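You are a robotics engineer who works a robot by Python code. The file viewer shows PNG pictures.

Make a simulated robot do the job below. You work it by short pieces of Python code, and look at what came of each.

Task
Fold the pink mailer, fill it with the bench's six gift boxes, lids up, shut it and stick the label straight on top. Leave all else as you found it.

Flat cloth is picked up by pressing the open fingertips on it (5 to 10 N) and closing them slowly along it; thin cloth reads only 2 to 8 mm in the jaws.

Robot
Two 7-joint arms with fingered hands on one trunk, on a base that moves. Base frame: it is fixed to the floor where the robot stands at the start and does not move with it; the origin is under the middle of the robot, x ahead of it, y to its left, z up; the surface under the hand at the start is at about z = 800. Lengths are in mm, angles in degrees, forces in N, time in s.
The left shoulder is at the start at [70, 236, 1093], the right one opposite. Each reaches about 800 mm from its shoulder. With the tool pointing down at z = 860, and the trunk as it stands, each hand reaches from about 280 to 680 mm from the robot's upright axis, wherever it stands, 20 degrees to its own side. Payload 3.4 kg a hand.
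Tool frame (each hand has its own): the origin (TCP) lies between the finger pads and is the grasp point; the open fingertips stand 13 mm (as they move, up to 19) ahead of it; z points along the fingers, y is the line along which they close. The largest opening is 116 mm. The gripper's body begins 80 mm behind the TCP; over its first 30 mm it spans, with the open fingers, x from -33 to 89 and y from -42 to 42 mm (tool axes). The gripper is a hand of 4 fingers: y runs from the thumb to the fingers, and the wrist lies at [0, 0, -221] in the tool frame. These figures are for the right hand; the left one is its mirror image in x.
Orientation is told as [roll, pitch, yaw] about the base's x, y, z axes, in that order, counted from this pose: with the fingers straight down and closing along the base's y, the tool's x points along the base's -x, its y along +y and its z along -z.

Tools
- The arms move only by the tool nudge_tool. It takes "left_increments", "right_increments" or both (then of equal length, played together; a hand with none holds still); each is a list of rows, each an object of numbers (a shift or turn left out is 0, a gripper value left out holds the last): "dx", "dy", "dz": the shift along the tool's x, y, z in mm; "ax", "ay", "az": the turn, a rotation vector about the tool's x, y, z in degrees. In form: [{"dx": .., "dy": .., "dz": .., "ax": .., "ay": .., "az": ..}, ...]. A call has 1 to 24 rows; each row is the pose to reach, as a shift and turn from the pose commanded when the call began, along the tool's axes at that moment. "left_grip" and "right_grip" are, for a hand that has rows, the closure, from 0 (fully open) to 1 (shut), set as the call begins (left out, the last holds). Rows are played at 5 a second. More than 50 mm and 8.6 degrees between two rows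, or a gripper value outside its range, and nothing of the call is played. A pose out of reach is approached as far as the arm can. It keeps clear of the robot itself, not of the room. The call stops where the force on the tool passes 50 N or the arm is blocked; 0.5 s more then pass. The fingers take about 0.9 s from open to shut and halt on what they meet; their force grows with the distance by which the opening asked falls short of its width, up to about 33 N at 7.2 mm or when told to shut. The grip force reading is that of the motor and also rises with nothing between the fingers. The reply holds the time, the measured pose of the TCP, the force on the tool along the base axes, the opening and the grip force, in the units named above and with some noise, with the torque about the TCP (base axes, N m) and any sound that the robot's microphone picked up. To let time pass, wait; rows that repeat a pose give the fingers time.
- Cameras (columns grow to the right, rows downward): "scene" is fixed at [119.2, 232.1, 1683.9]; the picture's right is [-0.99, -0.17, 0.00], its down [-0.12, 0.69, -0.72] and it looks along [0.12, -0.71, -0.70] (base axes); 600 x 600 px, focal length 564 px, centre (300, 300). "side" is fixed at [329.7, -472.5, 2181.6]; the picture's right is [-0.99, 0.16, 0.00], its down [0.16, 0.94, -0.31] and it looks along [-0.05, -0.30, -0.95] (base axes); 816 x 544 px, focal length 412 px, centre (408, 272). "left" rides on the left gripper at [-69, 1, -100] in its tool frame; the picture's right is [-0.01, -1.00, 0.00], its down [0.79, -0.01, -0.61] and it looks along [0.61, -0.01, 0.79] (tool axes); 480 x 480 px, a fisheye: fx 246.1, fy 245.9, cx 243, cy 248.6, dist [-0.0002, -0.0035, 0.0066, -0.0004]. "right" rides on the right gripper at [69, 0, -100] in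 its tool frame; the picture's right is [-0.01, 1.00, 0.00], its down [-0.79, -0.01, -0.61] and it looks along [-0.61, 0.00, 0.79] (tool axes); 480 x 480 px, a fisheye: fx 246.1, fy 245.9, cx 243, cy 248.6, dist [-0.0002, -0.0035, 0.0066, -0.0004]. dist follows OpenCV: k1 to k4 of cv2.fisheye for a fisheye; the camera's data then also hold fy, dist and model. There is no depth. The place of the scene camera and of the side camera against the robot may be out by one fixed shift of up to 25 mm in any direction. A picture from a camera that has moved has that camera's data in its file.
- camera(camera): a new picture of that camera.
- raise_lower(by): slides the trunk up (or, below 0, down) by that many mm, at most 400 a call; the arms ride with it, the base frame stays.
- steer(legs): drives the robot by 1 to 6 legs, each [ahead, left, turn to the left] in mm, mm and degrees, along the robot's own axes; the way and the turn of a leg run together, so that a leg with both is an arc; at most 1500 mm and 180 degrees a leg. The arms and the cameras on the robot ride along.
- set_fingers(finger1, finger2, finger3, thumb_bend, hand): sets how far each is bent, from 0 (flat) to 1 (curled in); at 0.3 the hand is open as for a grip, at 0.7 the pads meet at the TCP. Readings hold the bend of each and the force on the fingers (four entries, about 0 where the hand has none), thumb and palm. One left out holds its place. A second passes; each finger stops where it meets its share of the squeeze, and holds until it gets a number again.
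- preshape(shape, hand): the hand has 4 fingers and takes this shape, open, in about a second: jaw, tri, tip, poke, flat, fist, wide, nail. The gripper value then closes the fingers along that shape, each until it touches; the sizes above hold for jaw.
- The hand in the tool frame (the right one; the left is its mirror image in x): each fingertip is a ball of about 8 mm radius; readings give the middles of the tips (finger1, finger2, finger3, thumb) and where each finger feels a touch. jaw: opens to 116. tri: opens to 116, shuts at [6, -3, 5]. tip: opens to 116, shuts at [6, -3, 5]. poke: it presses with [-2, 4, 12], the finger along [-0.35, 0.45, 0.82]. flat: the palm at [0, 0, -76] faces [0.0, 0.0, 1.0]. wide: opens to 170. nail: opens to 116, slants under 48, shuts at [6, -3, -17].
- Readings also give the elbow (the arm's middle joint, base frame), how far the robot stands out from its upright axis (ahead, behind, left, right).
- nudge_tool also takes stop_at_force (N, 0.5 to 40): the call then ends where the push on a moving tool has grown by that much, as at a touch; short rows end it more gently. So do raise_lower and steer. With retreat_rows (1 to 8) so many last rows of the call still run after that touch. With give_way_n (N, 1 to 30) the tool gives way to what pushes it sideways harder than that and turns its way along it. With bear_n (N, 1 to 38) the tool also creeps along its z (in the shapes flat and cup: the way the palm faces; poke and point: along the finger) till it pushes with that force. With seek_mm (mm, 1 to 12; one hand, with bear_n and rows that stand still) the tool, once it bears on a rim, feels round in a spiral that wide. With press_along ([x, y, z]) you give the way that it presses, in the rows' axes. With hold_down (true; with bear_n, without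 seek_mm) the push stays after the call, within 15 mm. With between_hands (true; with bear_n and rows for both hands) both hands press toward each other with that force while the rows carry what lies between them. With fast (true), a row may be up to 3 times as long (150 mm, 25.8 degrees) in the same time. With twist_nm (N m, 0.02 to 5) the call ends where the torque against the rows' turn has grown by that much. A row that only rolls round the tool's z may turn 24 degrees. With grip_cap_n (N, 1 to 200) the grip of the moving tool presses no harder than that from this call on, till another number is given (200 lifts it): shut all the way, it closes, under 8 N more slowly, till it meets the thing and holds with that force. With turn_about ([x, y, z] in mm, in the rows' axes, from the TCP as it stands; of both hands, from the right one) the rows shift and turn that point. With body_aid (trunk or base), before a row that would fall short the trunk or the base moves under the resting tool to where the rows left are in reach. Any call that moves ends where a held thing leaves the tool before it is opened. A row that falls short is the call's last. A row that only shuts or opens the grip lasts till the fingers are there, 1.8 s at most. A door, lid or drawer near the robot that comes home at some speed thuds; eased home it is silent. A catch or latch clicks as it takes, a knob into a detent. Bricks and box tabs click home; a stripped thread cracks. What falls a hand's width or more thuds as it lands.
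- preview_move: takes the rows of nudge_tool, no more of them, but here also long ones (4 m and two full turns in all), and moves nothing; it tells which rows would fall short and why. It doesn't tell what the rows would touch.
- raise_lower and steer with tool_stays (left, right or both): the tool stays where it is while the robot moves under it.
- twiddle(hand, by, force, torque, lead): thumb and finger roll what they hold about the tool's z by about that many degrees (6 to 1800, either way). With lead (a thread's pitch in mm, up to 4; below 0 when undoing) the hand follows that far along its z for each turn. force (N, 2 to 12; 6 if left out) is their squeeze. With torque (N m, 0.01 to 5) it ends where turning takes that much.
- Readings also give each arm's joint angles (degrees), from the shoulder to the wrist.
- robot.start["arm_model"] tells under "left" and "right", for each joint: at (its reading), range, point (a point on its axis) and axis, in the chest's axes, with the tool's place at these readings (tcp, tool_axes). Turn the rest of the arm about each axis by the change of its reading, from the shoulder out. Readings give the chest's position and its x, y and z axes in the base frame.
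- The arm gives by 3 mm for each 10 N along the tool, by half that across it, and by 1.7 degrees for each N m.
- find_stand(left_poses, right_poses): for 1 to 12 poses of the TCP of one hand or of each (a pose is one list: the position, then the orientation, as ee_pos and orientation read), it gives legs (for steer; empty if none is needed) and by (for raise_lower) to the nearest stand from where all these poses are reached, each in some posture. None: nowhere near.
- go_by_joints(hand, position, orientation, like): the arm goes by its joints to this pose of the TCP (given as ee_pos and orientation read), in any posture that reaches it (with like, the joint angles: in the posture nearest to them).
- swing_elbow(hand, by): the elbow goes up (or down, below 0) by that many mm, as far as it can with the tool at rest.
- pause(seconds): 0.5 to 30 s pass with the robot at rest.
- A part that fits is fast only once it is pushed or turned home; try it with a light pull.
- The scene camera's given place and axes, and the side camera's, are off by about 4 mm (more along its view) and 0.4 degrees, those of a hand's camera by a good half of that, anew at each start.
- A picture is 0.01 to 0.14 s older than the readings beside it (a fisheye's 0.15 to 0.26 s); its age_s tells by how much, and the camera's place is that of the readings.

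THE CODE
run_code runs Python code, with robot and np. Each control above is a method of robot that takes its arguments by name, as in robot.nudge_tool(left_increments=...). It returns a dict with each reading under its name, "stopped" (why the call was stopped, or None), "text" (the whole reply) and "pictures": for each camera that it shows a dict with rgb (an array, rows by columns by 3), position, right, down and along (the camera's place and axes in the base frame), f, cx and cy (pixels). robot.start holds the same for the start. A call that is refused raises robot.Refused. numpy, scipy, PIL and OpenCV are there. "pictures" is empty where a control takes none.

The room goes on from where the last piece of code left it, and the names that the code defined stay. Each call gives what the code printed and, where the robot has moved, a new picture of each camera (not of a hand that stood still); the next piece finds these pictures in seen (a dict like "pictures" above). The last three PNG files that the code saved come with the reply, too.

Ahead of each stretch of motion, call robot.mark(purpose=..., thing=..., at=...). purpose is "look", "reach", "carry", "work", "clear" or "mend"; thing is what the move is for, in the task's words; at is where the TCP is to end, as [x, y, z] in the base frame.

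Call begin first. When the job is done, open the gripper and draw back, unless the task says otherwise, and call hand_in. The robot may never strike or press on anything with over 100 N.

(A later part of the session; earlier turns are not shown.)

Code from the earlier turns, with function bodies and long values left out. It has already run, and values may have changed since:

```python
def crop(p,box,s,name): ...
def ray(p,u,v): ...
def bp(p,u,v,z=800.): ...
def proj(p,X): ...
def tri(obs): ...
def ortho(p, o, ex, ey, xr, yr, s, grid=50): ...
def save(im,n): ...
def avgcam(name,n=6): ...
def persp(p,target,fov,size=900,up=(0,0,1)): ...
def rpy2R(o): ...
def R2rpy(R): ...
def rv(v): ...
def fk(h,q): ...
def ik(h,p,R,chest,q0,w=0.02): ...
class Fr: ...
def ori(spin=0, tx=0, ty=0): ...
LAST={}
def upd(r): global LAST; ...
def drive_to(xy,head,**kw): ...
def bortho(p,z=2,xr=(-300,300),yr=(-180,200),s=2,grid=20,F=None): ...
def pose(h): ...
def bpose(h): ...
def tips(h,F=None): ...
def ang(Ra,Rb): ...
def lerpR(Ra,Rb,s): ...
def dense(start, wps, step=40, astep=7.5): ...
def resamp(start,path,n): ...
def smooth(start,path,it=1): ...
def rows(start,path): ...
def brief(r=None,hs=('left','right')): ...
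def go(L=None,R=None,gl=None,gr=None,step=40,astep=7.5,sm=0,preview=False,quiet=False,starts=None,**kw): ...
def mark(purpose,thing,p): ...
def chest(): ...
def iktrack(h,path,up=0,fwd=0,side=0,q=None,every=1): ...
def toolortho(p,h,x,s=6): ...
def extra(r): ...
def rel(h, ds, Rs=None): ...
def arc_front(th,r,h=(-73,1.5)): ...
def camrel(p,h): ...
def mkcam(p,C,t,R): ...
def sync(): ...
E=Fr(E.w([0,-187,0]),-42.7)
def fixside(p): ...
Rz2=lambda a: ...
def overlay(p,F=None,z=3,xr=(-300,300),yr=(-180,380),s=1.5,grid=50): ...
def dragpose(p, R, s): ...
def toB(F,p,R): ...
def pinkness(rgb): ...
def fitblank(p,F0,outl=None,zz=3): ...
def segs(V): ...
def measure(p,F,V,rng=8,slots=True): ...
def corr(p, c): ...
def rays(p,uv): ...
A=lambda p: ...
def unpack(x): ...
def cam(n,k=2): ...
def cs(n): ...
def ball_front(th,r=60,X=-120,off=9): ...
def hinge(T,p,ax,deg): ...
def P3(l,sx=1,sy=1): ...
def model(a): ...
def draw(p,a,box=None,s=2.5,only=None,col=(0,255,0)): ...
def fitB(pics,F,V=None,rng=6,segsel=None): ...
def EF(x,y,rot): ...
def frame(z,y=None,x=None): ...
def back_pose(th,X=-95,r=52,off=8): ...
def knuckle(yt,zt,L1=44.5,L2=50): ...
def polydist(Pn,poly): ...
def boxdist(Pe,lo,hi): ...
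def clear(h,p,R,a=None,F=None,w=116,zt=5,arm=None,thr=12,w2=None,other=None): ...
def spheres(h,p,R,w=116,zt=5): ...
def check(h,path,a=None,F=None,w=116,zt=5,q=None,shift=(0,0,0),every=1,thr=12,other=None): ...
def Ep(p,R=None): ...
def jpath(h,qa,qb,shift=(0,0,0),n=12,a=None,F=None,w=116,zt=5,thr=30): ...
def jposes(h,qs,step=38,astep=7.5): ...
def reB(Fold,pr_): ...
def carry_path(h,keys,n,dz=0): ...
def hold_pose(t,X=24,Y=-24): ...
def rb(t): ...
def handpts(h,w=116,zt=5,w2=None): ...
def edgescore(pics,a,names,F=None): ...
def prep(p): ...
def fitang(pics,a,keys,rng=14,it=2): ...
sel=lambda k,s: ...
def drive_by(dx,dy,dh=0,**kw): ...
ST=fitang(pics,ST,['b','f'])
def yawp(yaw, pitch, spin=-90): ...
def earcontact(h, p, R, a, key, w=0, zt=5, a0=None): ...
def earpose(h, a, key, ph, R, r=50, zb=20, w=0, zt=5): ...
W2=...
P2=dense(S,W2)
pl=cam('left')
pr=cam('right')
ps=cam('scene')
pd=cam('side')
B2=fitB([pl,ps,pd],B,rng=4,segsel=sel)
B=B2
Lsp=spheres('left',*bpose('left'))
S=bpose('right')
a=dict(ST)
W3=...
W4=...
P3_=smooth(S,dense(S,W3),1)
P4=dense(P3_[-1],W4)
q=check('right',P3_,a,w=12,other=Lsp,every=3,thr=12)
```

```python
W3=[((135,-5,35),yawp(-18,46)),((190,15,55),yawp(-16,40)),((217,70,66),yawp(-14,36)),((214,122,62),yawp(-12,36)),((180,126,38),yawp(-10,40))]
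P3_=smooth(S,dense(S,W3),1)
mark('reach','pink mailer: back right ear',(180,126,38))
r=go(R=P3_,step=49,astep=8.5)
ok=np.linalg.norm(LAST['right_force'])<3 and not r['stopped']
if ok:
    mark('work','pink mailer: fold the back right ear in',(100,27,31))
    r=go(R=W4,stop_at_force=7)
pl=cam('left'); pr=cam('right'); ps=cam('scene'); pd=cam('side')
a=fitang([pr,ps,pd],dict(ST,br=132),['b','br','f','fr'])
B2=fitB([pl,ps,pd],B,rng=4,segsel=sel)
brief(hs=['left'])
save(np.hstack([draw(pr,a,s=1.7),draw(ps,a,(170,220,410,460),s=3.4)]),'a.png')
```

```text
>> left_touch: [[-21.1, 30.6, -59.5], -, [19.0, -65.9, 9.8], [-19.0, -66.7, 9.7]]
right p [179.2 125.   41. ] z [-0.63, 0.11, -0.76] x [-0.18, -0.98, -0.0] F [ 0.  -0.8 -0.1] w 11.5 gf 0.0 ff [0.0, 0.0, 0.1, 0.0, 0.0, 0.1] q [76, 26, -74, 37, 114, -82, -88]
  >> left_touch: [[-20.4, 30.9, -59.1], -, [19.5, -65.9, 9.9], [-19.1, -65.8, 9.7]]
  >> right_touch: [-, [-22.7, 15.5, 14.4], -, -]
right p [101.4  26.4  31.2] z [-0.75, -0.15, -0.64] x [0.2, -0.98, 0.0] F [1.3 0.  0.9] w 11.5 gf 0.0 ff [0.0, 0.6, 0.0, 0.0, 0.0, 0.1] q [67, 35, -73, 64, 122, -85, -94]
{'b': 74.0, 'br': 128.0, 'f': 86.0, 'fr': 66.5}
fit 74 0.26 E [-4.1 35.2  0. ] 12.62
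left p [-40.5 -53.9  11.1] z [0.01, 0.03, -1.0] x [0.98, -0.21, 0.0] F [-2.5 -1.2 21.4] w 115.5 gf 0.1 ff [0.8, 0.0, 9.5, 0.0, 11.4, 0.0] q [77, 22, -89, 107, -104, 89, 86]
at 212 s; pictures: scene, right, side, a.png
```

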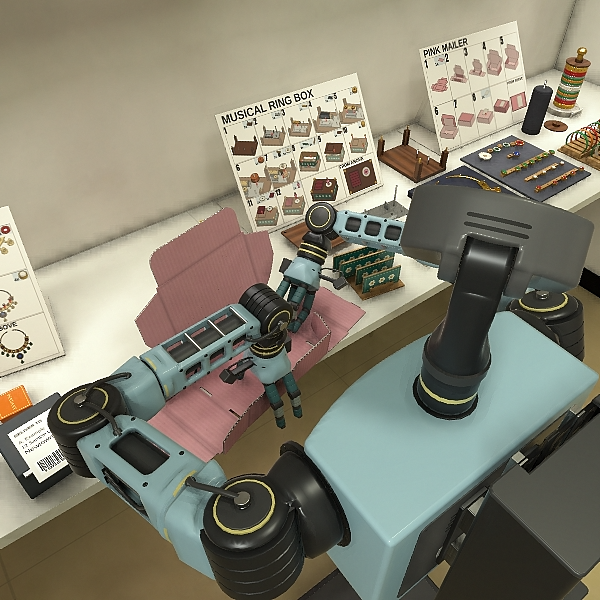

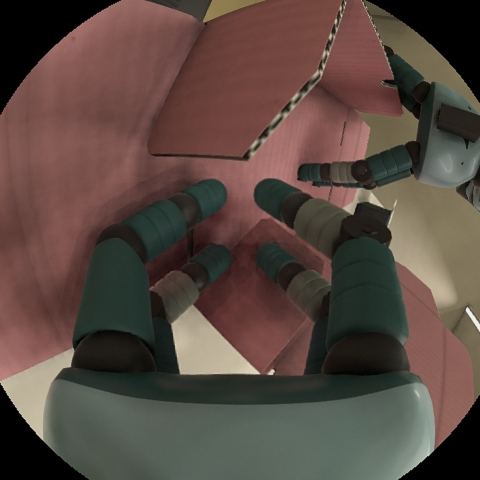

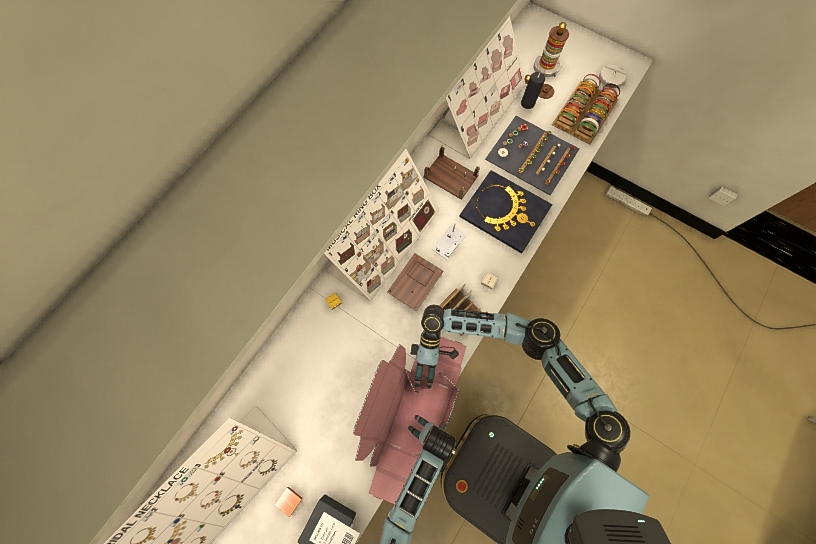

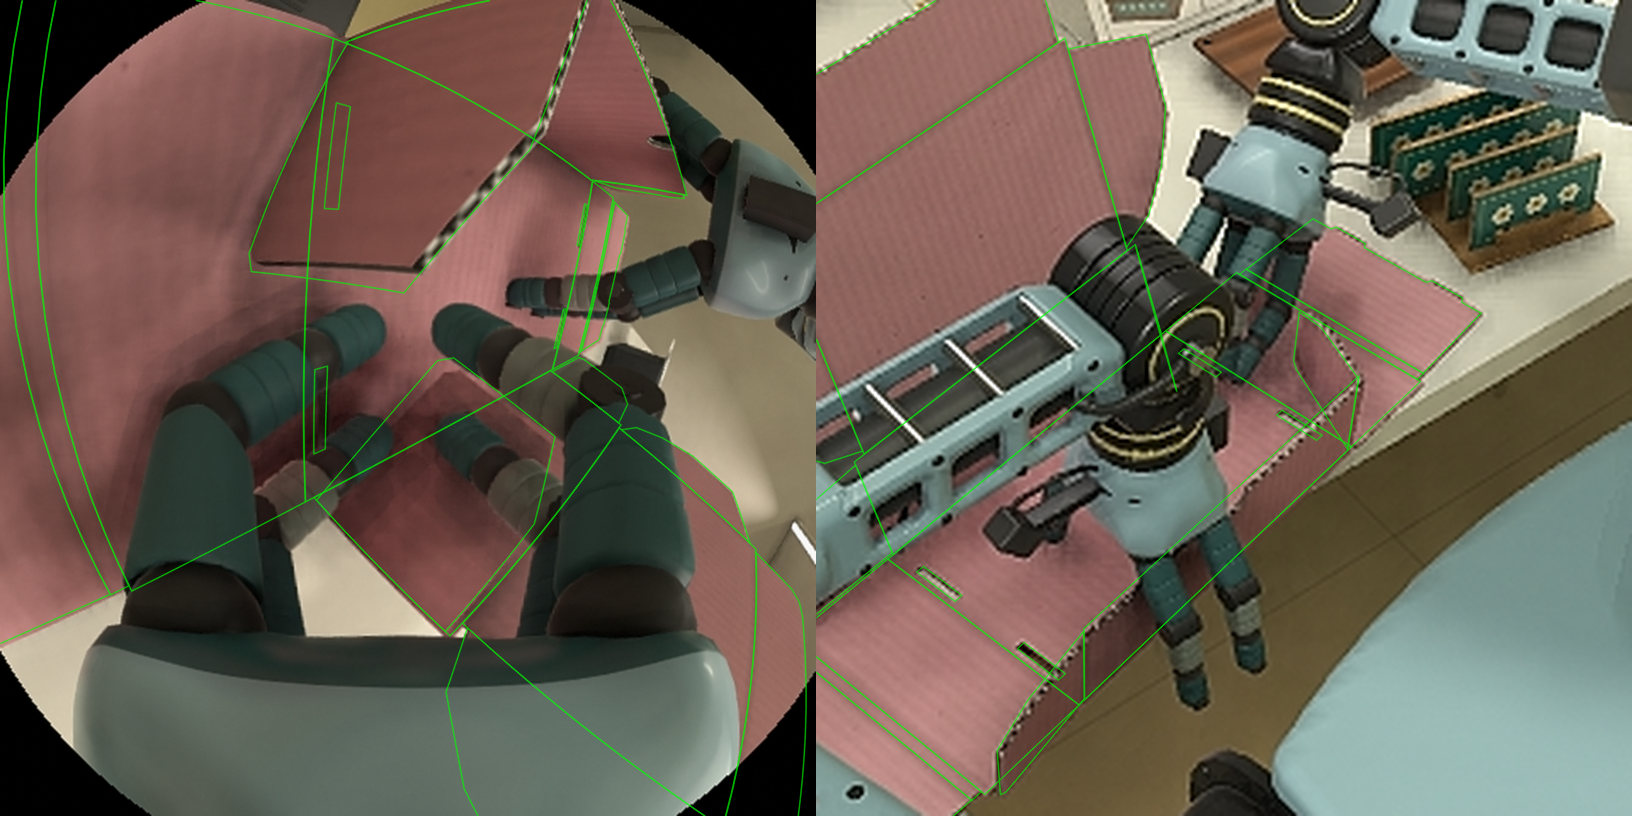

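```python
B=B2; ST.update(f=82,fr=67,br=66,b=72)
Lsp=spheres('left',*bpose('left')); S=bpose('right')
Rp=ori(-90,15,0)
W5=[((135,30,36),yawp(10,46)),((185,55,48),yawp(5,26)@rv([0,0,0])),((207,98,42),ori(-90,10,8)),((207,101,23),Rp)]
P5=smooth(S,dense(S,W5),1)
q=check('right',P5,ST,w=12,other=Lsp,every=2,thr=10)
piv=np.array([-49,1,0]); arc=[(piv+rv([0,0,-t])@(np.array([207,101,19.])-piv),rv([0,0,-t])@Rp) for t in np.linspace(0,16.3,8)]
q=check('right',arc,None,w=12,q=q,other=Lsp,every=2,thr=10)
print(E.l(B.w(arc[-1][0])))
```

```text
0 [131.  31.  36.] [69, 37, -74, 63, 120, -86, -93]  {'knuck-br': 6, 'fing-br': -1, 'tip-br': -5}
1 [152.  38.  40.] [72, 38, -75, 64, 115, -86, -90]  {'fing-br': -3, 'tip-br': -6}
2 [168.  47.  44.] [75, 39, -77, 65, 111, -86, -86]  {'fing-br': 6, 'tip-br': 8}
4 [192.  69.  46.] [79, 39, -81, 69, 100, -82, -79]  {}
6 [205.  95.  40.] [82, 39, -85, 74, 88, -76, -68]  {}
8 [207. 101.  23.] [82, 39, -89, 80, 77, -71, -61]  {'tip-bench': 4, 'tip-or': 9, 'tip-sr': 8, 'tip-ir': 9}
0 [207. 101.  19.] [81, 39, -89, 80, 77, -71, -61]  {'fing-bench': 9, 'tip-bench': 0}
1 [211.  91.  19.] [81, 41, -89, 83, 76, -71, -57]  {'fing-bench': 9, 'tip-bench': 0}
2 [214.  80.  19.] [81, 43, -90, 86, 75, -72, -53]  {'fing-bench': 9, 'tip-bench': 0}
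3 [217.  69.  19.] [81, 45, -90, 90, 74, -72, -50]  {'fing-bench': 9, 'tip-bench': 0}
4 [220.  58.  19.] [81, 47, -90, 93, 73, -73, -46]  {'fing-bench': 9, 'tip-bench': 0}
5 [222.  47.  19.] [81, 49, -90, 96, 72, -73, -42]  {'fing-bench': 9, 'tip-bench': 0}
6 [224.  36.  19.] [81, 51, -90, 99, 72, -74, -39]  {'fing-bench': 9, 'tip-bench': 0}
7 [225.  25.  19.] [81, 53, -90, 102, 71, -75, -35]  {'fing-bench': 9, 'tip-bench': 0}
[209.8 108.9  19. ]
at 212 s; pictures: none, as the robot has not moved
```

```python
W5=[((138,36,36),yawp(10,46)),((185,58,48),yawp(5,26)),((207,98,42),ori(-90,10,8)),((207,101,22),Rp)]
P5=smooth(S,dense(S,W5),1)
mark('mend','pink mailer: turn the blank back square',(225,25,19))
r=go(R=P5,step=49,astep=8.5)
p,R=bpose('right'); print(p)
dn=(R.T@[0,0,-1]).round(3).tolist()
arc=[(piv+rv([0,0,-t])@(np.array([p[0],p[1],17.])-piv),rv([0,0,-t])@R) for t in [0,0,0,0.7,1.6,3,4.6,6.4,8.2,10,11.8,13.4,14.8,15.8,16.2]]
r=go(R=arc,bear_n=9,press_along=dn)
pl=cam('left'); pr=cam('right'); ps=cam('scene'); pd=cam('side')
save(bortho(pd,2,(-320,320),(-200,260),2,F=E),'a.png')
brief(hs=['left'])
```

```text
>> left_touch: [[-19.7, 30.5, -59.4], -, [18.8, -66.5, 10.0], [-19.3, -65.8, 10.2]]
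right p [206.3 101.6  22.2] z [-0.0, 0.26, -0.97] x [0.01, -0.96, -0.26] F [ 0.2 -0.3  0.4] w 11.6 gf 0.0 ff [0.0, 0.0, 0.0, 0.1, 0.0, 0.1] q [83, 39, -90, 81, 77, -71, -60]
[206.3 101.6  22.2]
  >> left_touch: [-, -, [16.7, -66.3, 10.4], [-18.4, -66.3, 10.9]]
  >> right_touch: [[23.3, 15.6, 12.8], -, -, [23.6, -16.1, 12.8]]
right p [222.7  29.1  19.4] z [0.07, 0.26, -0.96] x [-0.26, -0.93, -0.27] F [1.3 9.  9.7] w 11.4 gf 0.0 ff [10.5, 0.0, 0.1, 0.0, 4.0, 0.0] q [81, 52, -90, 102, 70, -75, -35]
left p [-40.5 -55.8  11.7] z [0.02, 0.02, -1.0] x [0.98, -0.22, 0.02] F [-1.4 -6.  21.8] w 115.6 gf 0.0 ff [0.1, 0.1, 18.6, 0.1, 3.5, 0.0] q [77, 22, -89, 107, -104, 89, 86]
at 218 s; pictures: scene, right, side, a.png
```

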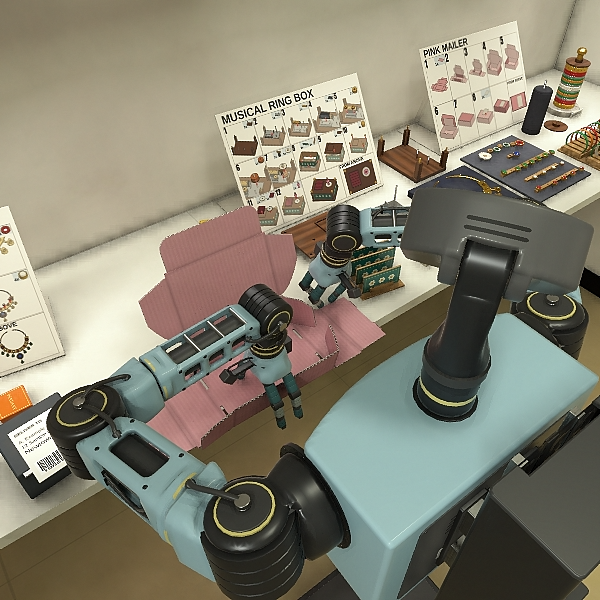

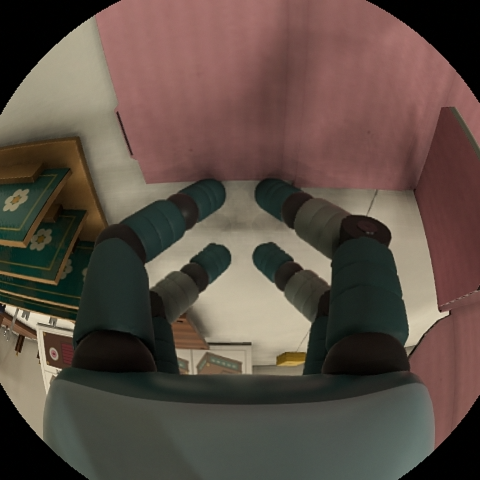

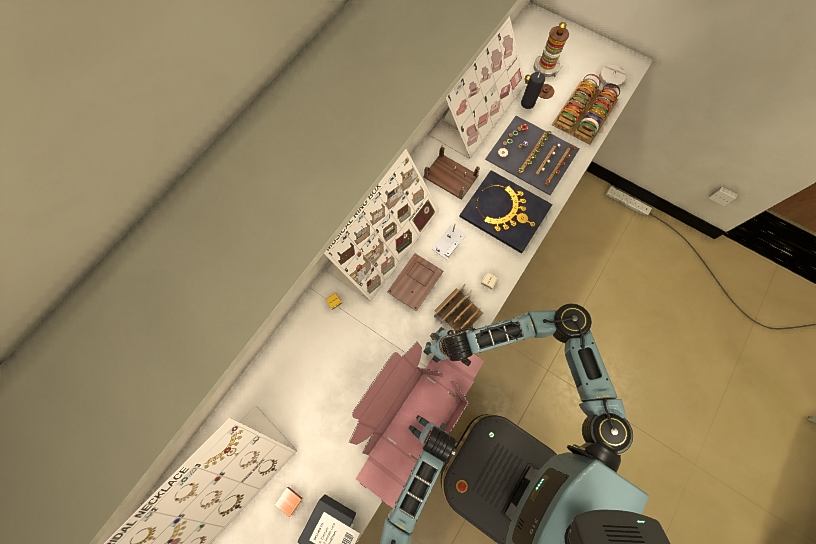

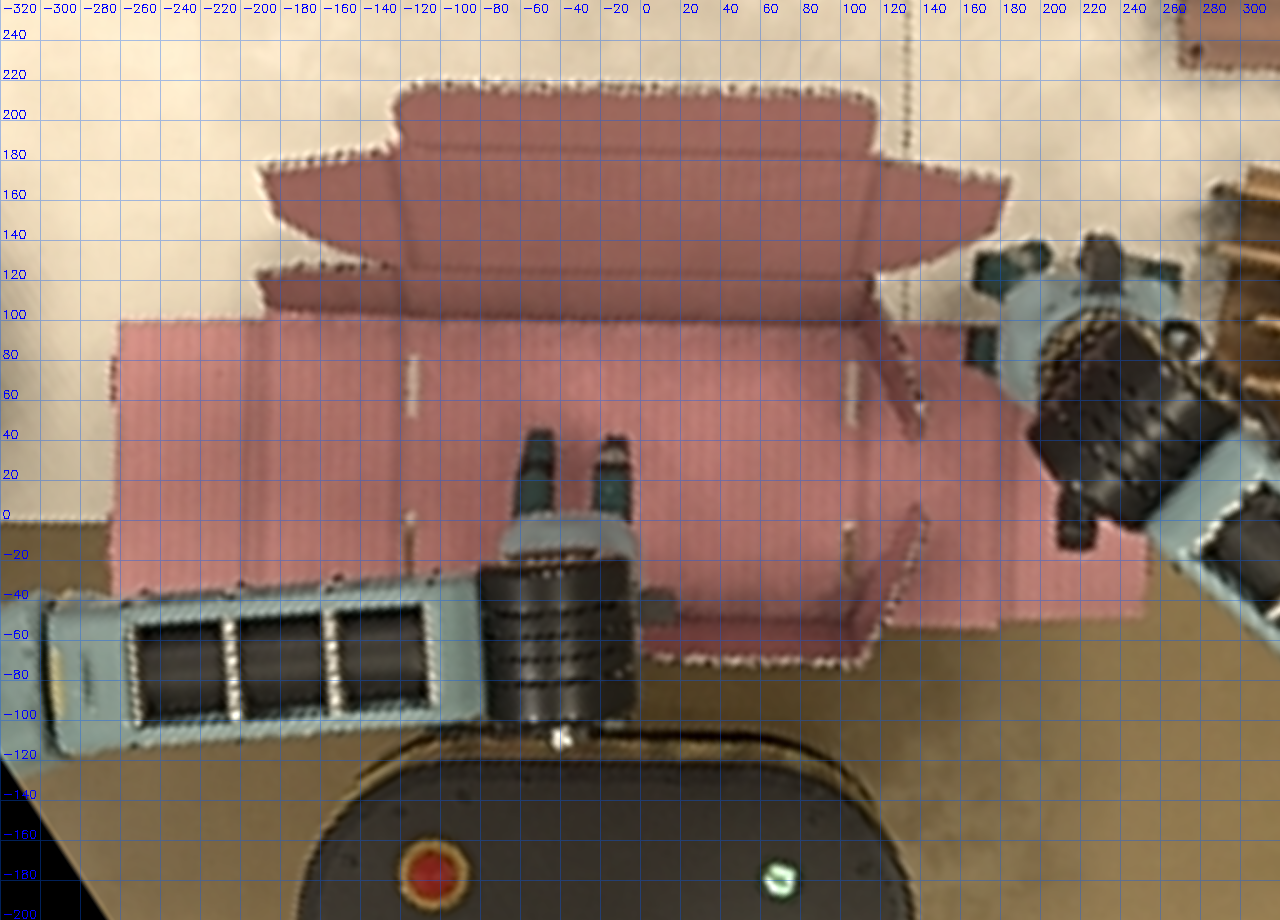

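```python
Bprev=B; cmdR=(Bprev.w(arc[-1][0]),Bprev.R@arc[-1][1])
B=fitB([pr,ps,pd],EF(-5.5,26,-1),rng=5,segsel=sel)
ST=fitang([pr,ps,pd],dict(ST,f=78),['f','b','fr','br','fl'],rng=10)
brief()
Lsp=spheres('left',*bpose('left'))
def side2d(o,s,i,r,off=8.8):
    # ball centre (X,Z) on the outer face of the right inner wall, r mm from its hinge
    d=lambda a:np.array([np.cos(np.radians(a)),np.sin(np.radians(a))])
    h3=np.array([116,2.2])+68.5*d(o)+6.5*d(o+s); return h3+r*d(o+s+i)+off*d(o+s+i-90)
def tcp_from(ball,Y,R,yt,sx=1):  # ball (X,Z) of the finger pair at tool y=yt
    v=R@np.array([0,yt,5.]); return np.array([sx*ball[0]-v[0],Y,ball[1]-v[2]])
keys=[(0,0,0,-67,55),(8,4,4,-67,55),(20,9,9,-67,55),(32,11,11,-62,55),(45,9,9,-40,55),(60,8,8,-18,53),(75,9,9,-3,50),(90,12,12,0,47),(93,24,20,0,44),(93,40,20,0,40),(92,55,22,0,36),(91,68,22,0,30)]
PL=[];AL=[]
for o,s,i,Y,pt in keys:
    R=ori(-90,0,pt); PL.append((tcp_from(side2d(o,s,i,50 if o<93 else 46),Y,R,-18),R)); AL.append(dict(ST,**{'or':o,'sr':s,'ir':i},fr=max(ST['fr'],o-2),br=max(ST['br'],o-2)))
q=check('right',PL,AL,w=20,other=Lsp,thr=10)
save(np.hstack([draw(pr,ST,s=1.7),draw(ps,ST,(170,220,410,460),s=3.4)]),'a.png')
```

```text
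fit 67 0.31 E [-5.4 26.   0. ] -1.14
{'f': 80.0, 'b': 71.0, 'fr': 57.5, 'br': 65.5, 'fl': -5.5}
left p [-24.9 -54.5  11.7] z [0.02, 0.03, -1.0] x [1.0, 0.02, 0.02] F [ 0.1 -6.2 21.8] w 115.6 gf 0.0 ff [0.1, 0.1, 18.6, 0.1, 3.5, 0.0] q [77, 22, -89, 107, -104, 89, 86]
right p [210.5  90.6  19.4] z [0.01, 0.27, -0.96] x [-0.03, -0.96, -0.27] F [-0.9  9.   9.7] w 11.4 gf 0.0 ff [10.5, 0.0, 0.1, 0.0, 4.0, 0.0] q [81, 52, -90, 102, 70, -75, -35]
0 [235. -67.  11.] [65, 85, -93, 105, 144, -58, -101]  {'fing-ir': -1, 'tip-ir': 10}
1 [234. -67.  36.] [67, 87, -91, 108, 143, -60, -98]  {'fing-ir': 4, 'tip-ir': 10}
2 [225. -67.  70.] [70, 89, -89, 112, 142, -61, -91]  {'fing-ir': 8, 'tip-ir': 10}
3 [209. -62.  96.] [73, 89, -86, 114, 141, -62, -85]  {'tip-ir': 6}
4 [193. -40. 114.] [75, 84, -85, 112, 140, -62, -80]  {'tip-ir': 4}
5 [166. -18. 131.] [79, 78, -84, 110, 136, -62, -72]  {'tip-ir': 9}
6 [133.  -3. 142.] [82, 71, -84, 110, 130, -61, -63]  {'tip-ir': 8}
7 [ 94.   0. 143.] [85, 64, -85, 111, 124, -59, -54]  {'tip-ir': 8}
8 [ 72.   0. 130.] [86, 60, -87, 111, 119, -57, -48]  {'tip-ir': 9}
9 [ 60.   0. 119.] [88, 57, -89, 111, 115, -58, -43]  {}
10 [ 49.   0. 107.] [89, 53, -91, 110, 110, -58, -38]  {'tip-ir': 9}
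11 [46.  0. 94.] [91, 49, -94, 110, 106, -61, -33]  {'tip-ir': 9}
at 218 s; pictures: a.png
```

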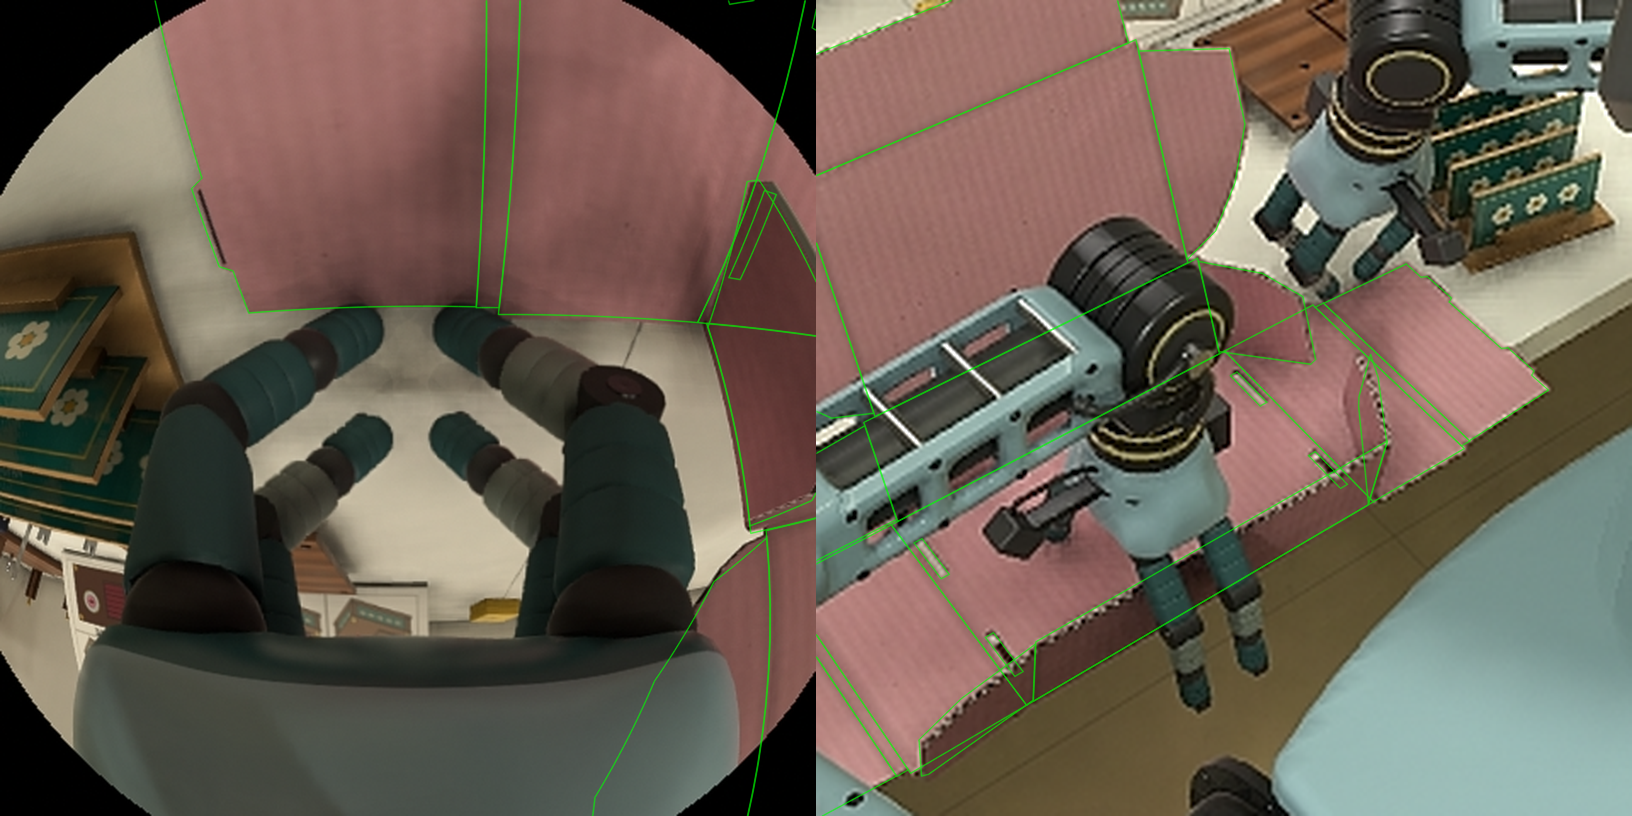

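```python
ST.update(f=79,fr=65)
S=bpose('right'); Rh=ori(-90,0,58)
ph=tcp_from((241,-11.5),-67,Rh,-18); print(ph)
W6=[((212,88,45),ori(-90,12,6)),((226,10,70),ori(-90,4,28)),((234,-85,52),ori(-90,0,50)),((ph[0],-114,ph[2]+3),Rh)]
P6=smooth(S,dense(S,W6),1)
q=check('right',P6,ST,w=20,other=Lsp,every=3,thr=10)
r=go(R=P6,preview=True,step=49,astep=8.5)
```

```text
[235.7 -67.    6.4]
0 [213.  84.  40.] [81, 55, -87, 100, 80, -74, -44]  {}
2 [219.  49.  58.] [79, 65, -83, 105, 93, -72, -51]  {'knuck-rack': 9}
3 [222.  30.  64.] [78, 69, -82, 107, 100, -70, -55]  {'knuck-rack': 8}
4 [226.   7.  67.] [76, 74, -81, 109, 107, -69, -59]  {'knuck-rack': 7, 'fing-rack': 8}
5 [229. -22.  64.] [73, 81, -82, 112, 116, -64, -67]  {'knuck-rack': 5, 'fing-rack': 7}
6 [231. -53.  58.] [70, 87, -84, 114, 126, -61, -78]  {}
8 [ 235. -100.   31.] [64, 93, -91, 114, 142, -57, -99]  {'fing-ir': 8, 'tip-ir': 7}
9 [ 236. -114.    9.] [61, 93, -95, 112, 148, -56, -109]  {}
10 rows; every row is in reach
right fingertips at the last pose, as now bent (base frame): [[37.0, -505.0, 817.0], [65.0, -531.0, 816.0], [54.0, -542.0, 793.0], [27.0, -516.0, 792.0]]
at 218 s; pictures: scene, side
```

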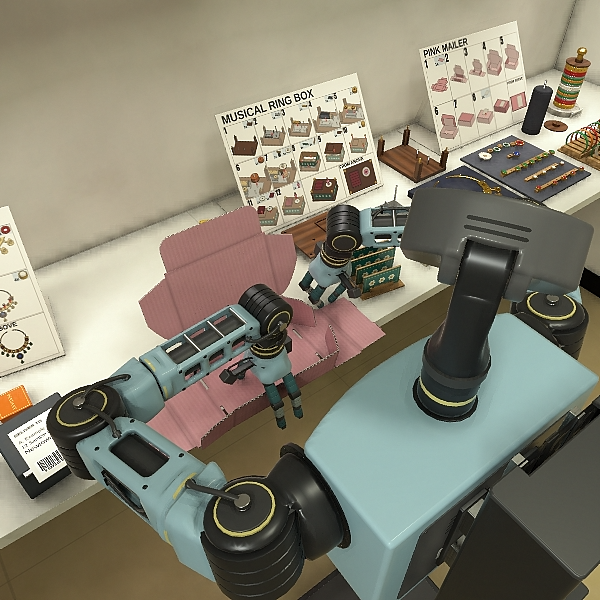

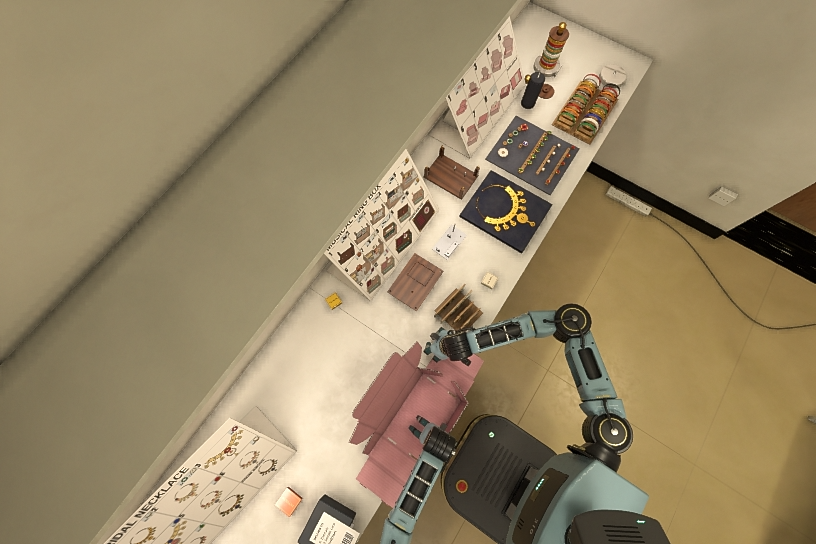

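```python
W6=[((208,88,48),ori(-90,12,4)),((208,10,76),ori(-90,4,24)),((226,-95,58),ori(-90,0,48)),((ph[0],-116,ph[2]+4),Rh)]
P6=smooth(S,dense(S,W6),1)
q=check('right',P6,ST,w=20,other=Lsp,every=30,thr=12)
mark('reach','pink mailer: right side wall',(ph[0],-116,ph[2]+4))
r=go(R=P6,gr=0.828,step=49,astep=8.5)
print(LAST['right_bend'],LAST['right_fingertips'])
pr=cam('right'); ps=cam('scene'); pd=cam('side')
B2=fitB([pr,ps,pd],B,rng=4,segsel=sel)
a=fitang([pr,ps,pd],ST,['f','b','fr','br'],rng=10)
p,R=bpose('right'); print([ (p+R@np.array(t)).round(1) for t in LAST['right_fingertips']])
save(np.hstack([draw(pr,a,s=1.7),draw(ps,a,(170,220,410,460),s=3.4)]),'a.png')
```

```text
0 [209.  82.  43.] [82, 54, -87, 101, 79, -76, -42]  {}
9 [ 236. -116.   10.] [63, 93, -96, 112, 148, -56, -109]  {}
  >> left_touch: [[-18.7, 32.4, -57.7], -, -, [-19.4, -68.0, 10.0]]
right p [ 237.7 -120.6    8.3] z [-0.85, -0.0, -0.53] x [-0.0, -1.0, 0.01] F [-0.3 -1.1 -0.2] w 19.6 gf 0.0 ff [0.1, 0.0, 0.0, 0.0, 0.0, 0.0] q [57, 94, -91, 114, 147, -56, -108]
[0.63, 0.63, 0.63, 0.63] [[19.2, 18.3, 5.3], [-18.2, 18.6, 4.7], [-18.5, -18.8, 4.9], [18.7, -19.0, 4.3]]
fit 111 0.67 E [-5.  26.7  0. ] -2.11
{'f': 80.5, 'b': 71.0, 'fr': 66.5, 'br': 63.5}
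[array([ 223.4, -139.6,   21.1]), array([ 223.8, -102.2,   21.4]), array([ 243.6, -102.3,  -10.4]), array([ 244.1, -139.5,   -9.9])]
at 221 s; pictures: scene, right, side, a.png
```

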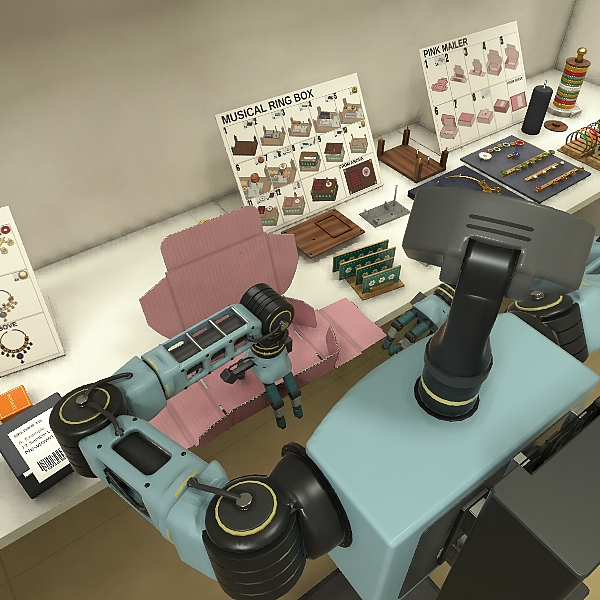

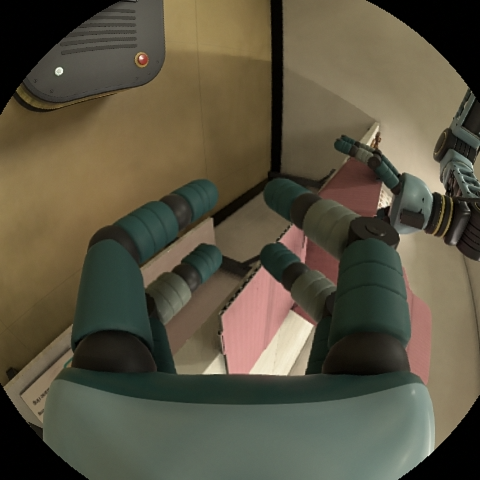

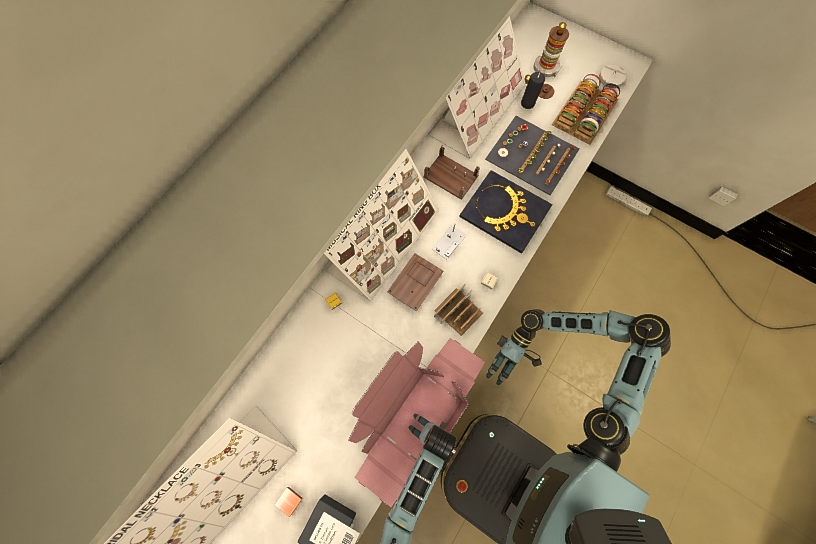

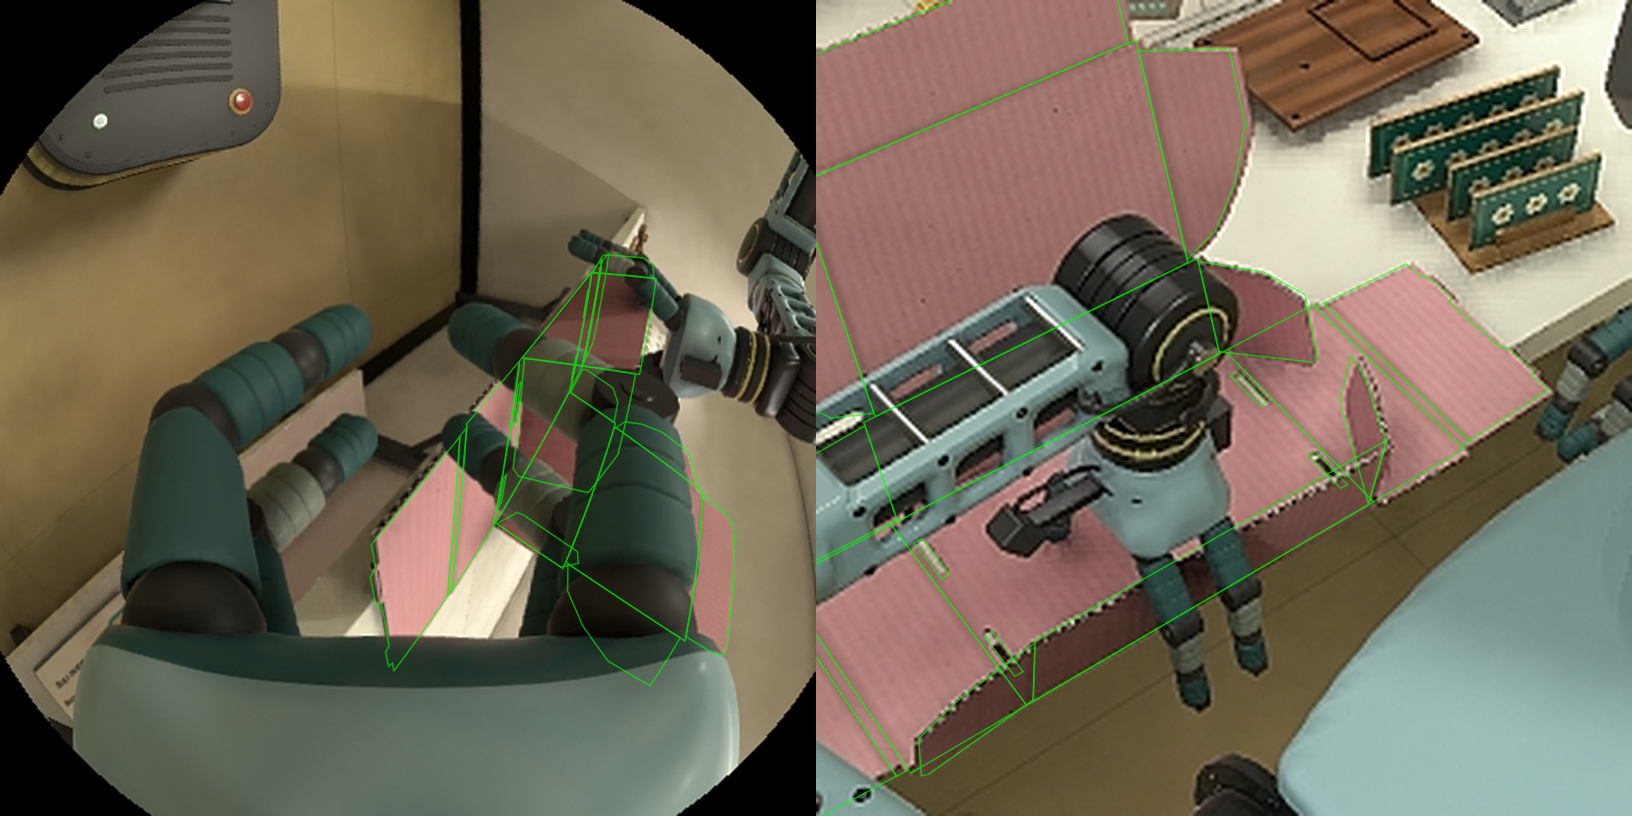

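```python
B=fitB([ps,pd],B2,rng=3,segsel=sel); ST.update(f=80,b=71,fr=66,br=64)
brief(hs=['left'])
Lsp=spheres('left',*bpose('left'))
def sidepath(keys,sx=1,yt=-18):
    P=[];A=[]; m='r' if sx>0 else 'l'
    for o,s,i,Y,pt,r_ in keys:
        R=ori(-90*sx,0,pt*sx); P.append((tcp_from(side2d(o,s,i,r_),Y,R,yt,sx),R)); A.append(dict(ST,**{'o'+m:o,'s'+m:s,'i'+m:i,'f'+m:max(ST['f'+m],o-2),'b'+m:max(ST['b'+m],o-2)}))
    return P,A
K1=[(3,2,2,-67,58,50),(8,4,4,-67,57,50),(14,7,7,-67,56,50),(20,9,9,-67,55,50),(32,11,11,-60,55,49),(45,9,9,-40,55,49)]
PL,AL=sidepath(K1)
ph=np.array([235.7,-69,6.4]); print(ph, E.l(B.w([270,-50+11,0])))
mark('reach','pink mailer: right side wall',ph)
r=go(R=[(ph+[0,-25,0],Rh),(ph,Rh)],stop_at_force=5)
if not r['stopped']:
    mark('work','pink mailer: lift the right side wall',PL[-1][0])
    r=go(R=PL,stop_at_force=7,step=20)
pl=cam('left'); pr=cam('right'); ps=cam('scene'); pd=cam('side')
a=fitang([pr,ps,pd],AL[-1],['or','sr','ir','f','b','fr','br'],rng=10)
brief(hs=['left'])
save(np.hstack([draw(pr,a,s=1.7),draw(ps,a,(170,220,410,460),s=3.4)]),'a.png')
```

```text
fit 92 0.63 E [-4.5 26.5  0. ] -2.21
left p [-23.6 -53.    9.8] z [-0.0, 0.03, -1.0] x [1.0, 0.05, -0.0] F [-0.4 -1.6 20.6] w 114.5 gf 0.0 ff [1.1, 0.0, 0.1, 0.1, 19.9, 0.1] q [77, 22, -89, 107, -104, 90, 86]
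[235.7 -69.    6.4] [263.8 -22.8   0. ]
  >> left_touch: [[-18.8, 31.4, -58.0], -, [19.2, -66.0, 9.1], [-19.1, -66.3, 9.5]]
right p [235.1 -68.1   6. ] z [-0.85, -0.0, -0.53] x [0.0, -1.0, 0.0] F [-0.4 -0.1  0.7] w 19.6 gf 0.2 ff [0.0, 0.0, 0.0, 0.0, 0.1, 0.0] q [58, 86, -89, 105, 148, -57, -105]
  >> left_touch: [[-17.5, 31.8, -58.0], -, [18.8, -65.9, 10.4], [-18.3, -65.7, 9.6]]
  >> right_touch: [-, -, [-18.7, -11.5, 8.3], [18.7, -12.0, 8.6]]
right p [192.1 -40.8 114. ] z [-0.82, -0.0, -0.57] x [0.0, -1.0, 0.0] F [ 0.5 -0.9  0.6] w 19.5 gf 0.0 ff [0.0, 0.0, 0.8, 0.0, 0.5, 0.0] q [68, 85, -77, 114, 138, -61, -78]
{'or': 45.5, 'sr': 7.5, 'ir': 8.0, 'f': 80.5, 'b': 70.5, 'fr': 78.0, 'br': 72.0}
left p [-25.6 -52.9  11.5] z [0.0, 0.03, -1.0] x [1.0, 0.05, 0.0] F [ 0.6  0.8 21.4] w 115.7 gf 0.1 ff [1.6, 0.0, 10.0, 0.1, 10.8, 0.0] q [77, 22, -89, 107, -104, 90, 86]
at 230 s; pictures: scene, right, side, a.png
```

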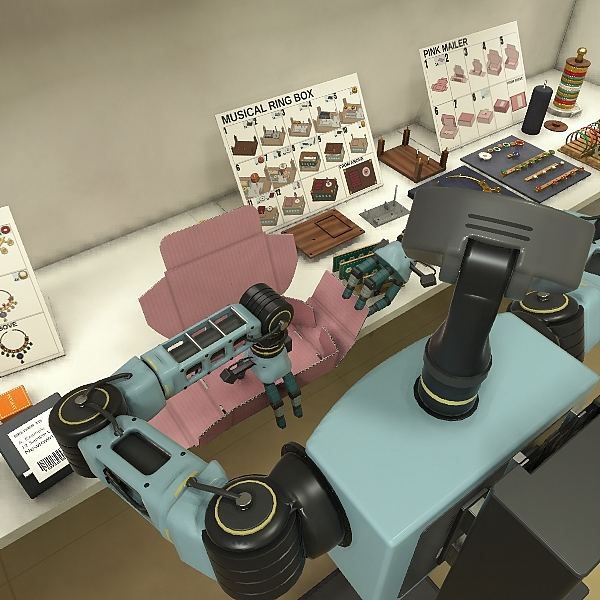

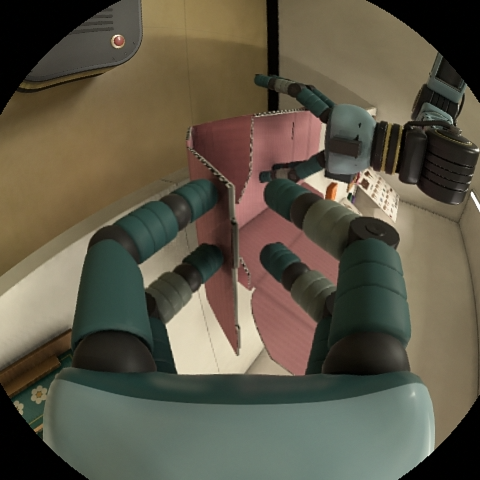

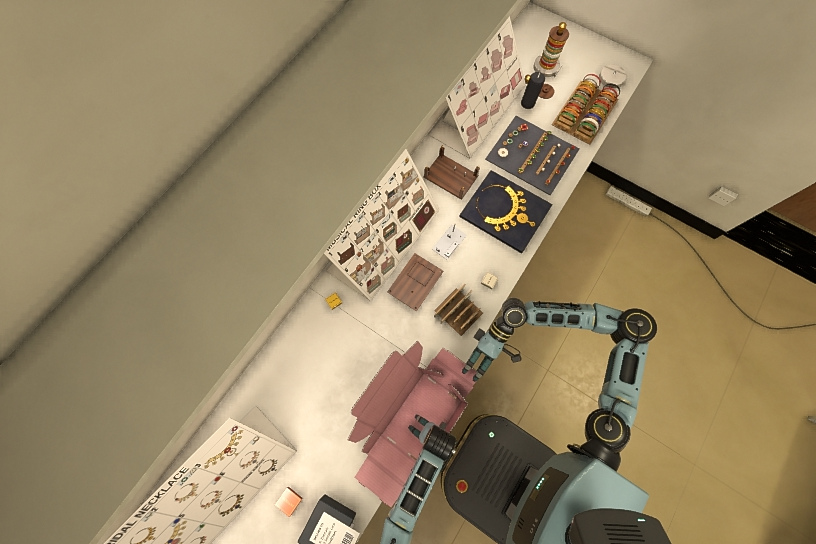

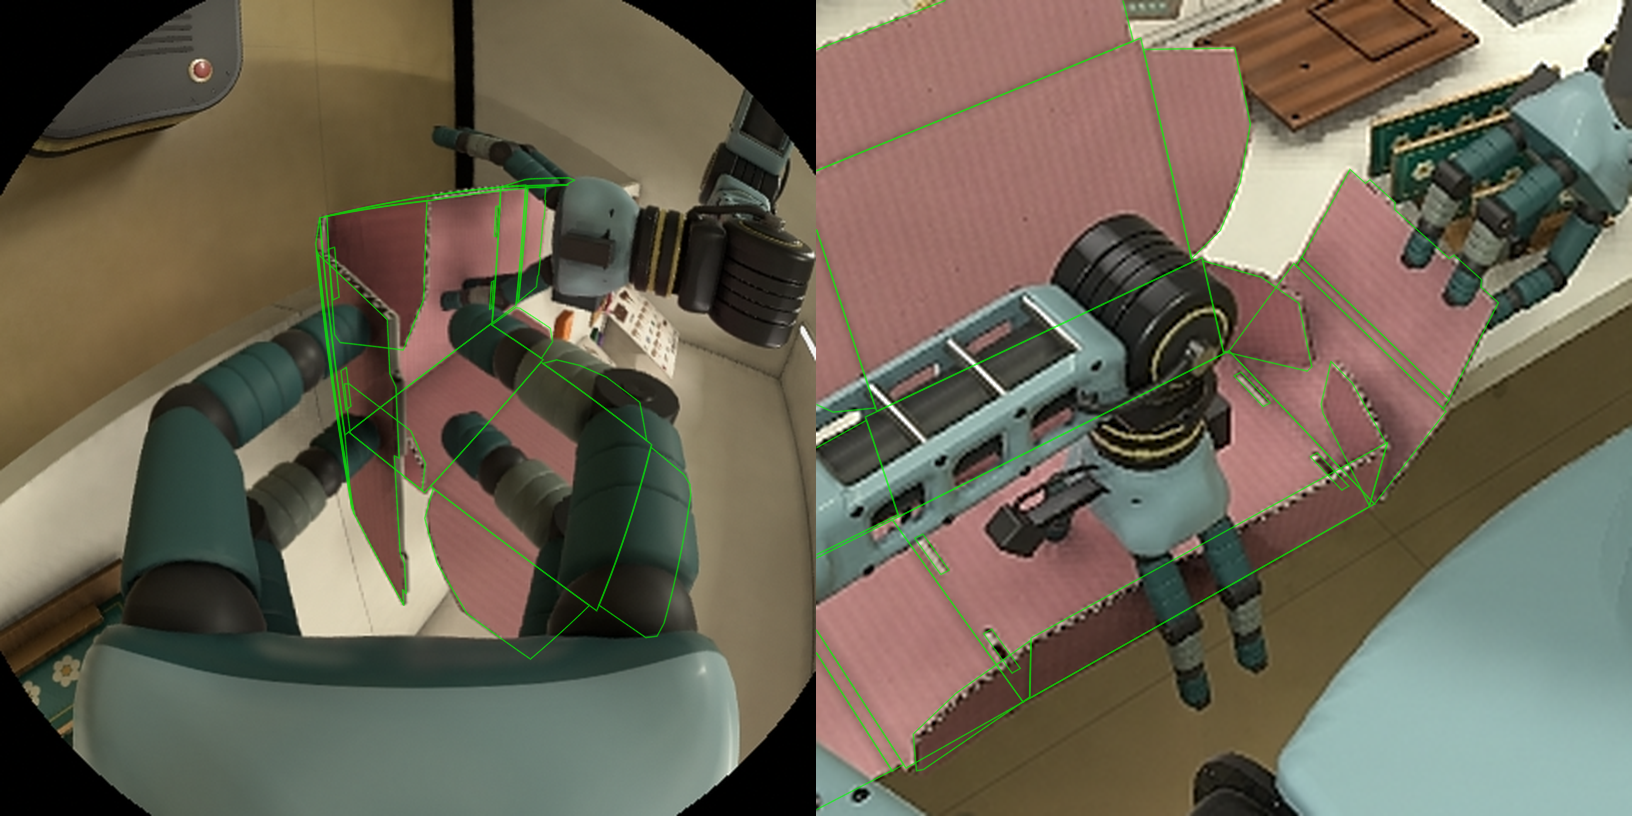

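```python
ST.update(a)
K2=[(52,8,8,-29,54,49),(60,8,8,-18,53,49),(68,8,8,-9,52,49),(76,9,8,-3,50,49),(84,10,9,0,49,48),(91,13,12,0,47,48),(93,22,18,0,44,47),(93,36,20,0,41,46)]
PL,AL=sidepath(K2)
mark('work','pink mailer: roll the right side wall over the ears',PL[-1][0])
r=go(R=PL,stop_at_force=9,step=22)
pl=cam('left'); pr=cam('right'); ps=cam('scene'); pd=cam('side')
a=fitang([pr,ps,pd],AL[-1],['or','sr','ir','f','b','fr','br'],rng=14)
B2=fitB([pl,ps,pd],B,rng=3,segsel=lambda k,j:sel(k,j) and (k>=14 or j==1))
brief(hs=['left'])
save(np.hstack([draw(pr,a,s=1.7),draw(ps,a,(170,220,410,460),s=3.4)]),'a.png')
```

```text
>> left_touch: [-, -, [18.9, -66.2, 9.7], [-18.8, -66.2, 9.8]]
  >> right_touch: [-, -, [-18.2, -20.1, 13.9], [17.9, -20.4, 13.5]]
right p [ 64.4   1.6 122.2] z [-0.66, 0.0, -0.75] x [0.0, -1.0, -0.0] F [ 2.3 -0.4  2.2] w 18.2 gf 0.1 ff [0.0, 0.0, 1.2, 0.0, 1.9, 0.0] q [81, 58, -81, 112, 112, -60, -40]
{'or': 97.0, 'sr': 28.5, 'ir': 20.0, 'f': 81.0, 'b': 68.5, 'fr': 94.0, 'br': 96.0}
fit 50 0.33 E [-5.3 28.4  0. ] -1.78
left p [-25.5 -52.8  11.5] z [0.0, 0.03, -1.0] x [1.0, 0.05, 0.01] F [-0.2  1.1 21.6] w 115.5 gf 0.0 ff [0.2, 0.1, 9.8, 0.0, 11.5, 0.0] q [77, 22, -89, 107, -104, 90, 86]
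at 237 s; pictures: scene, right, side, a.png
```

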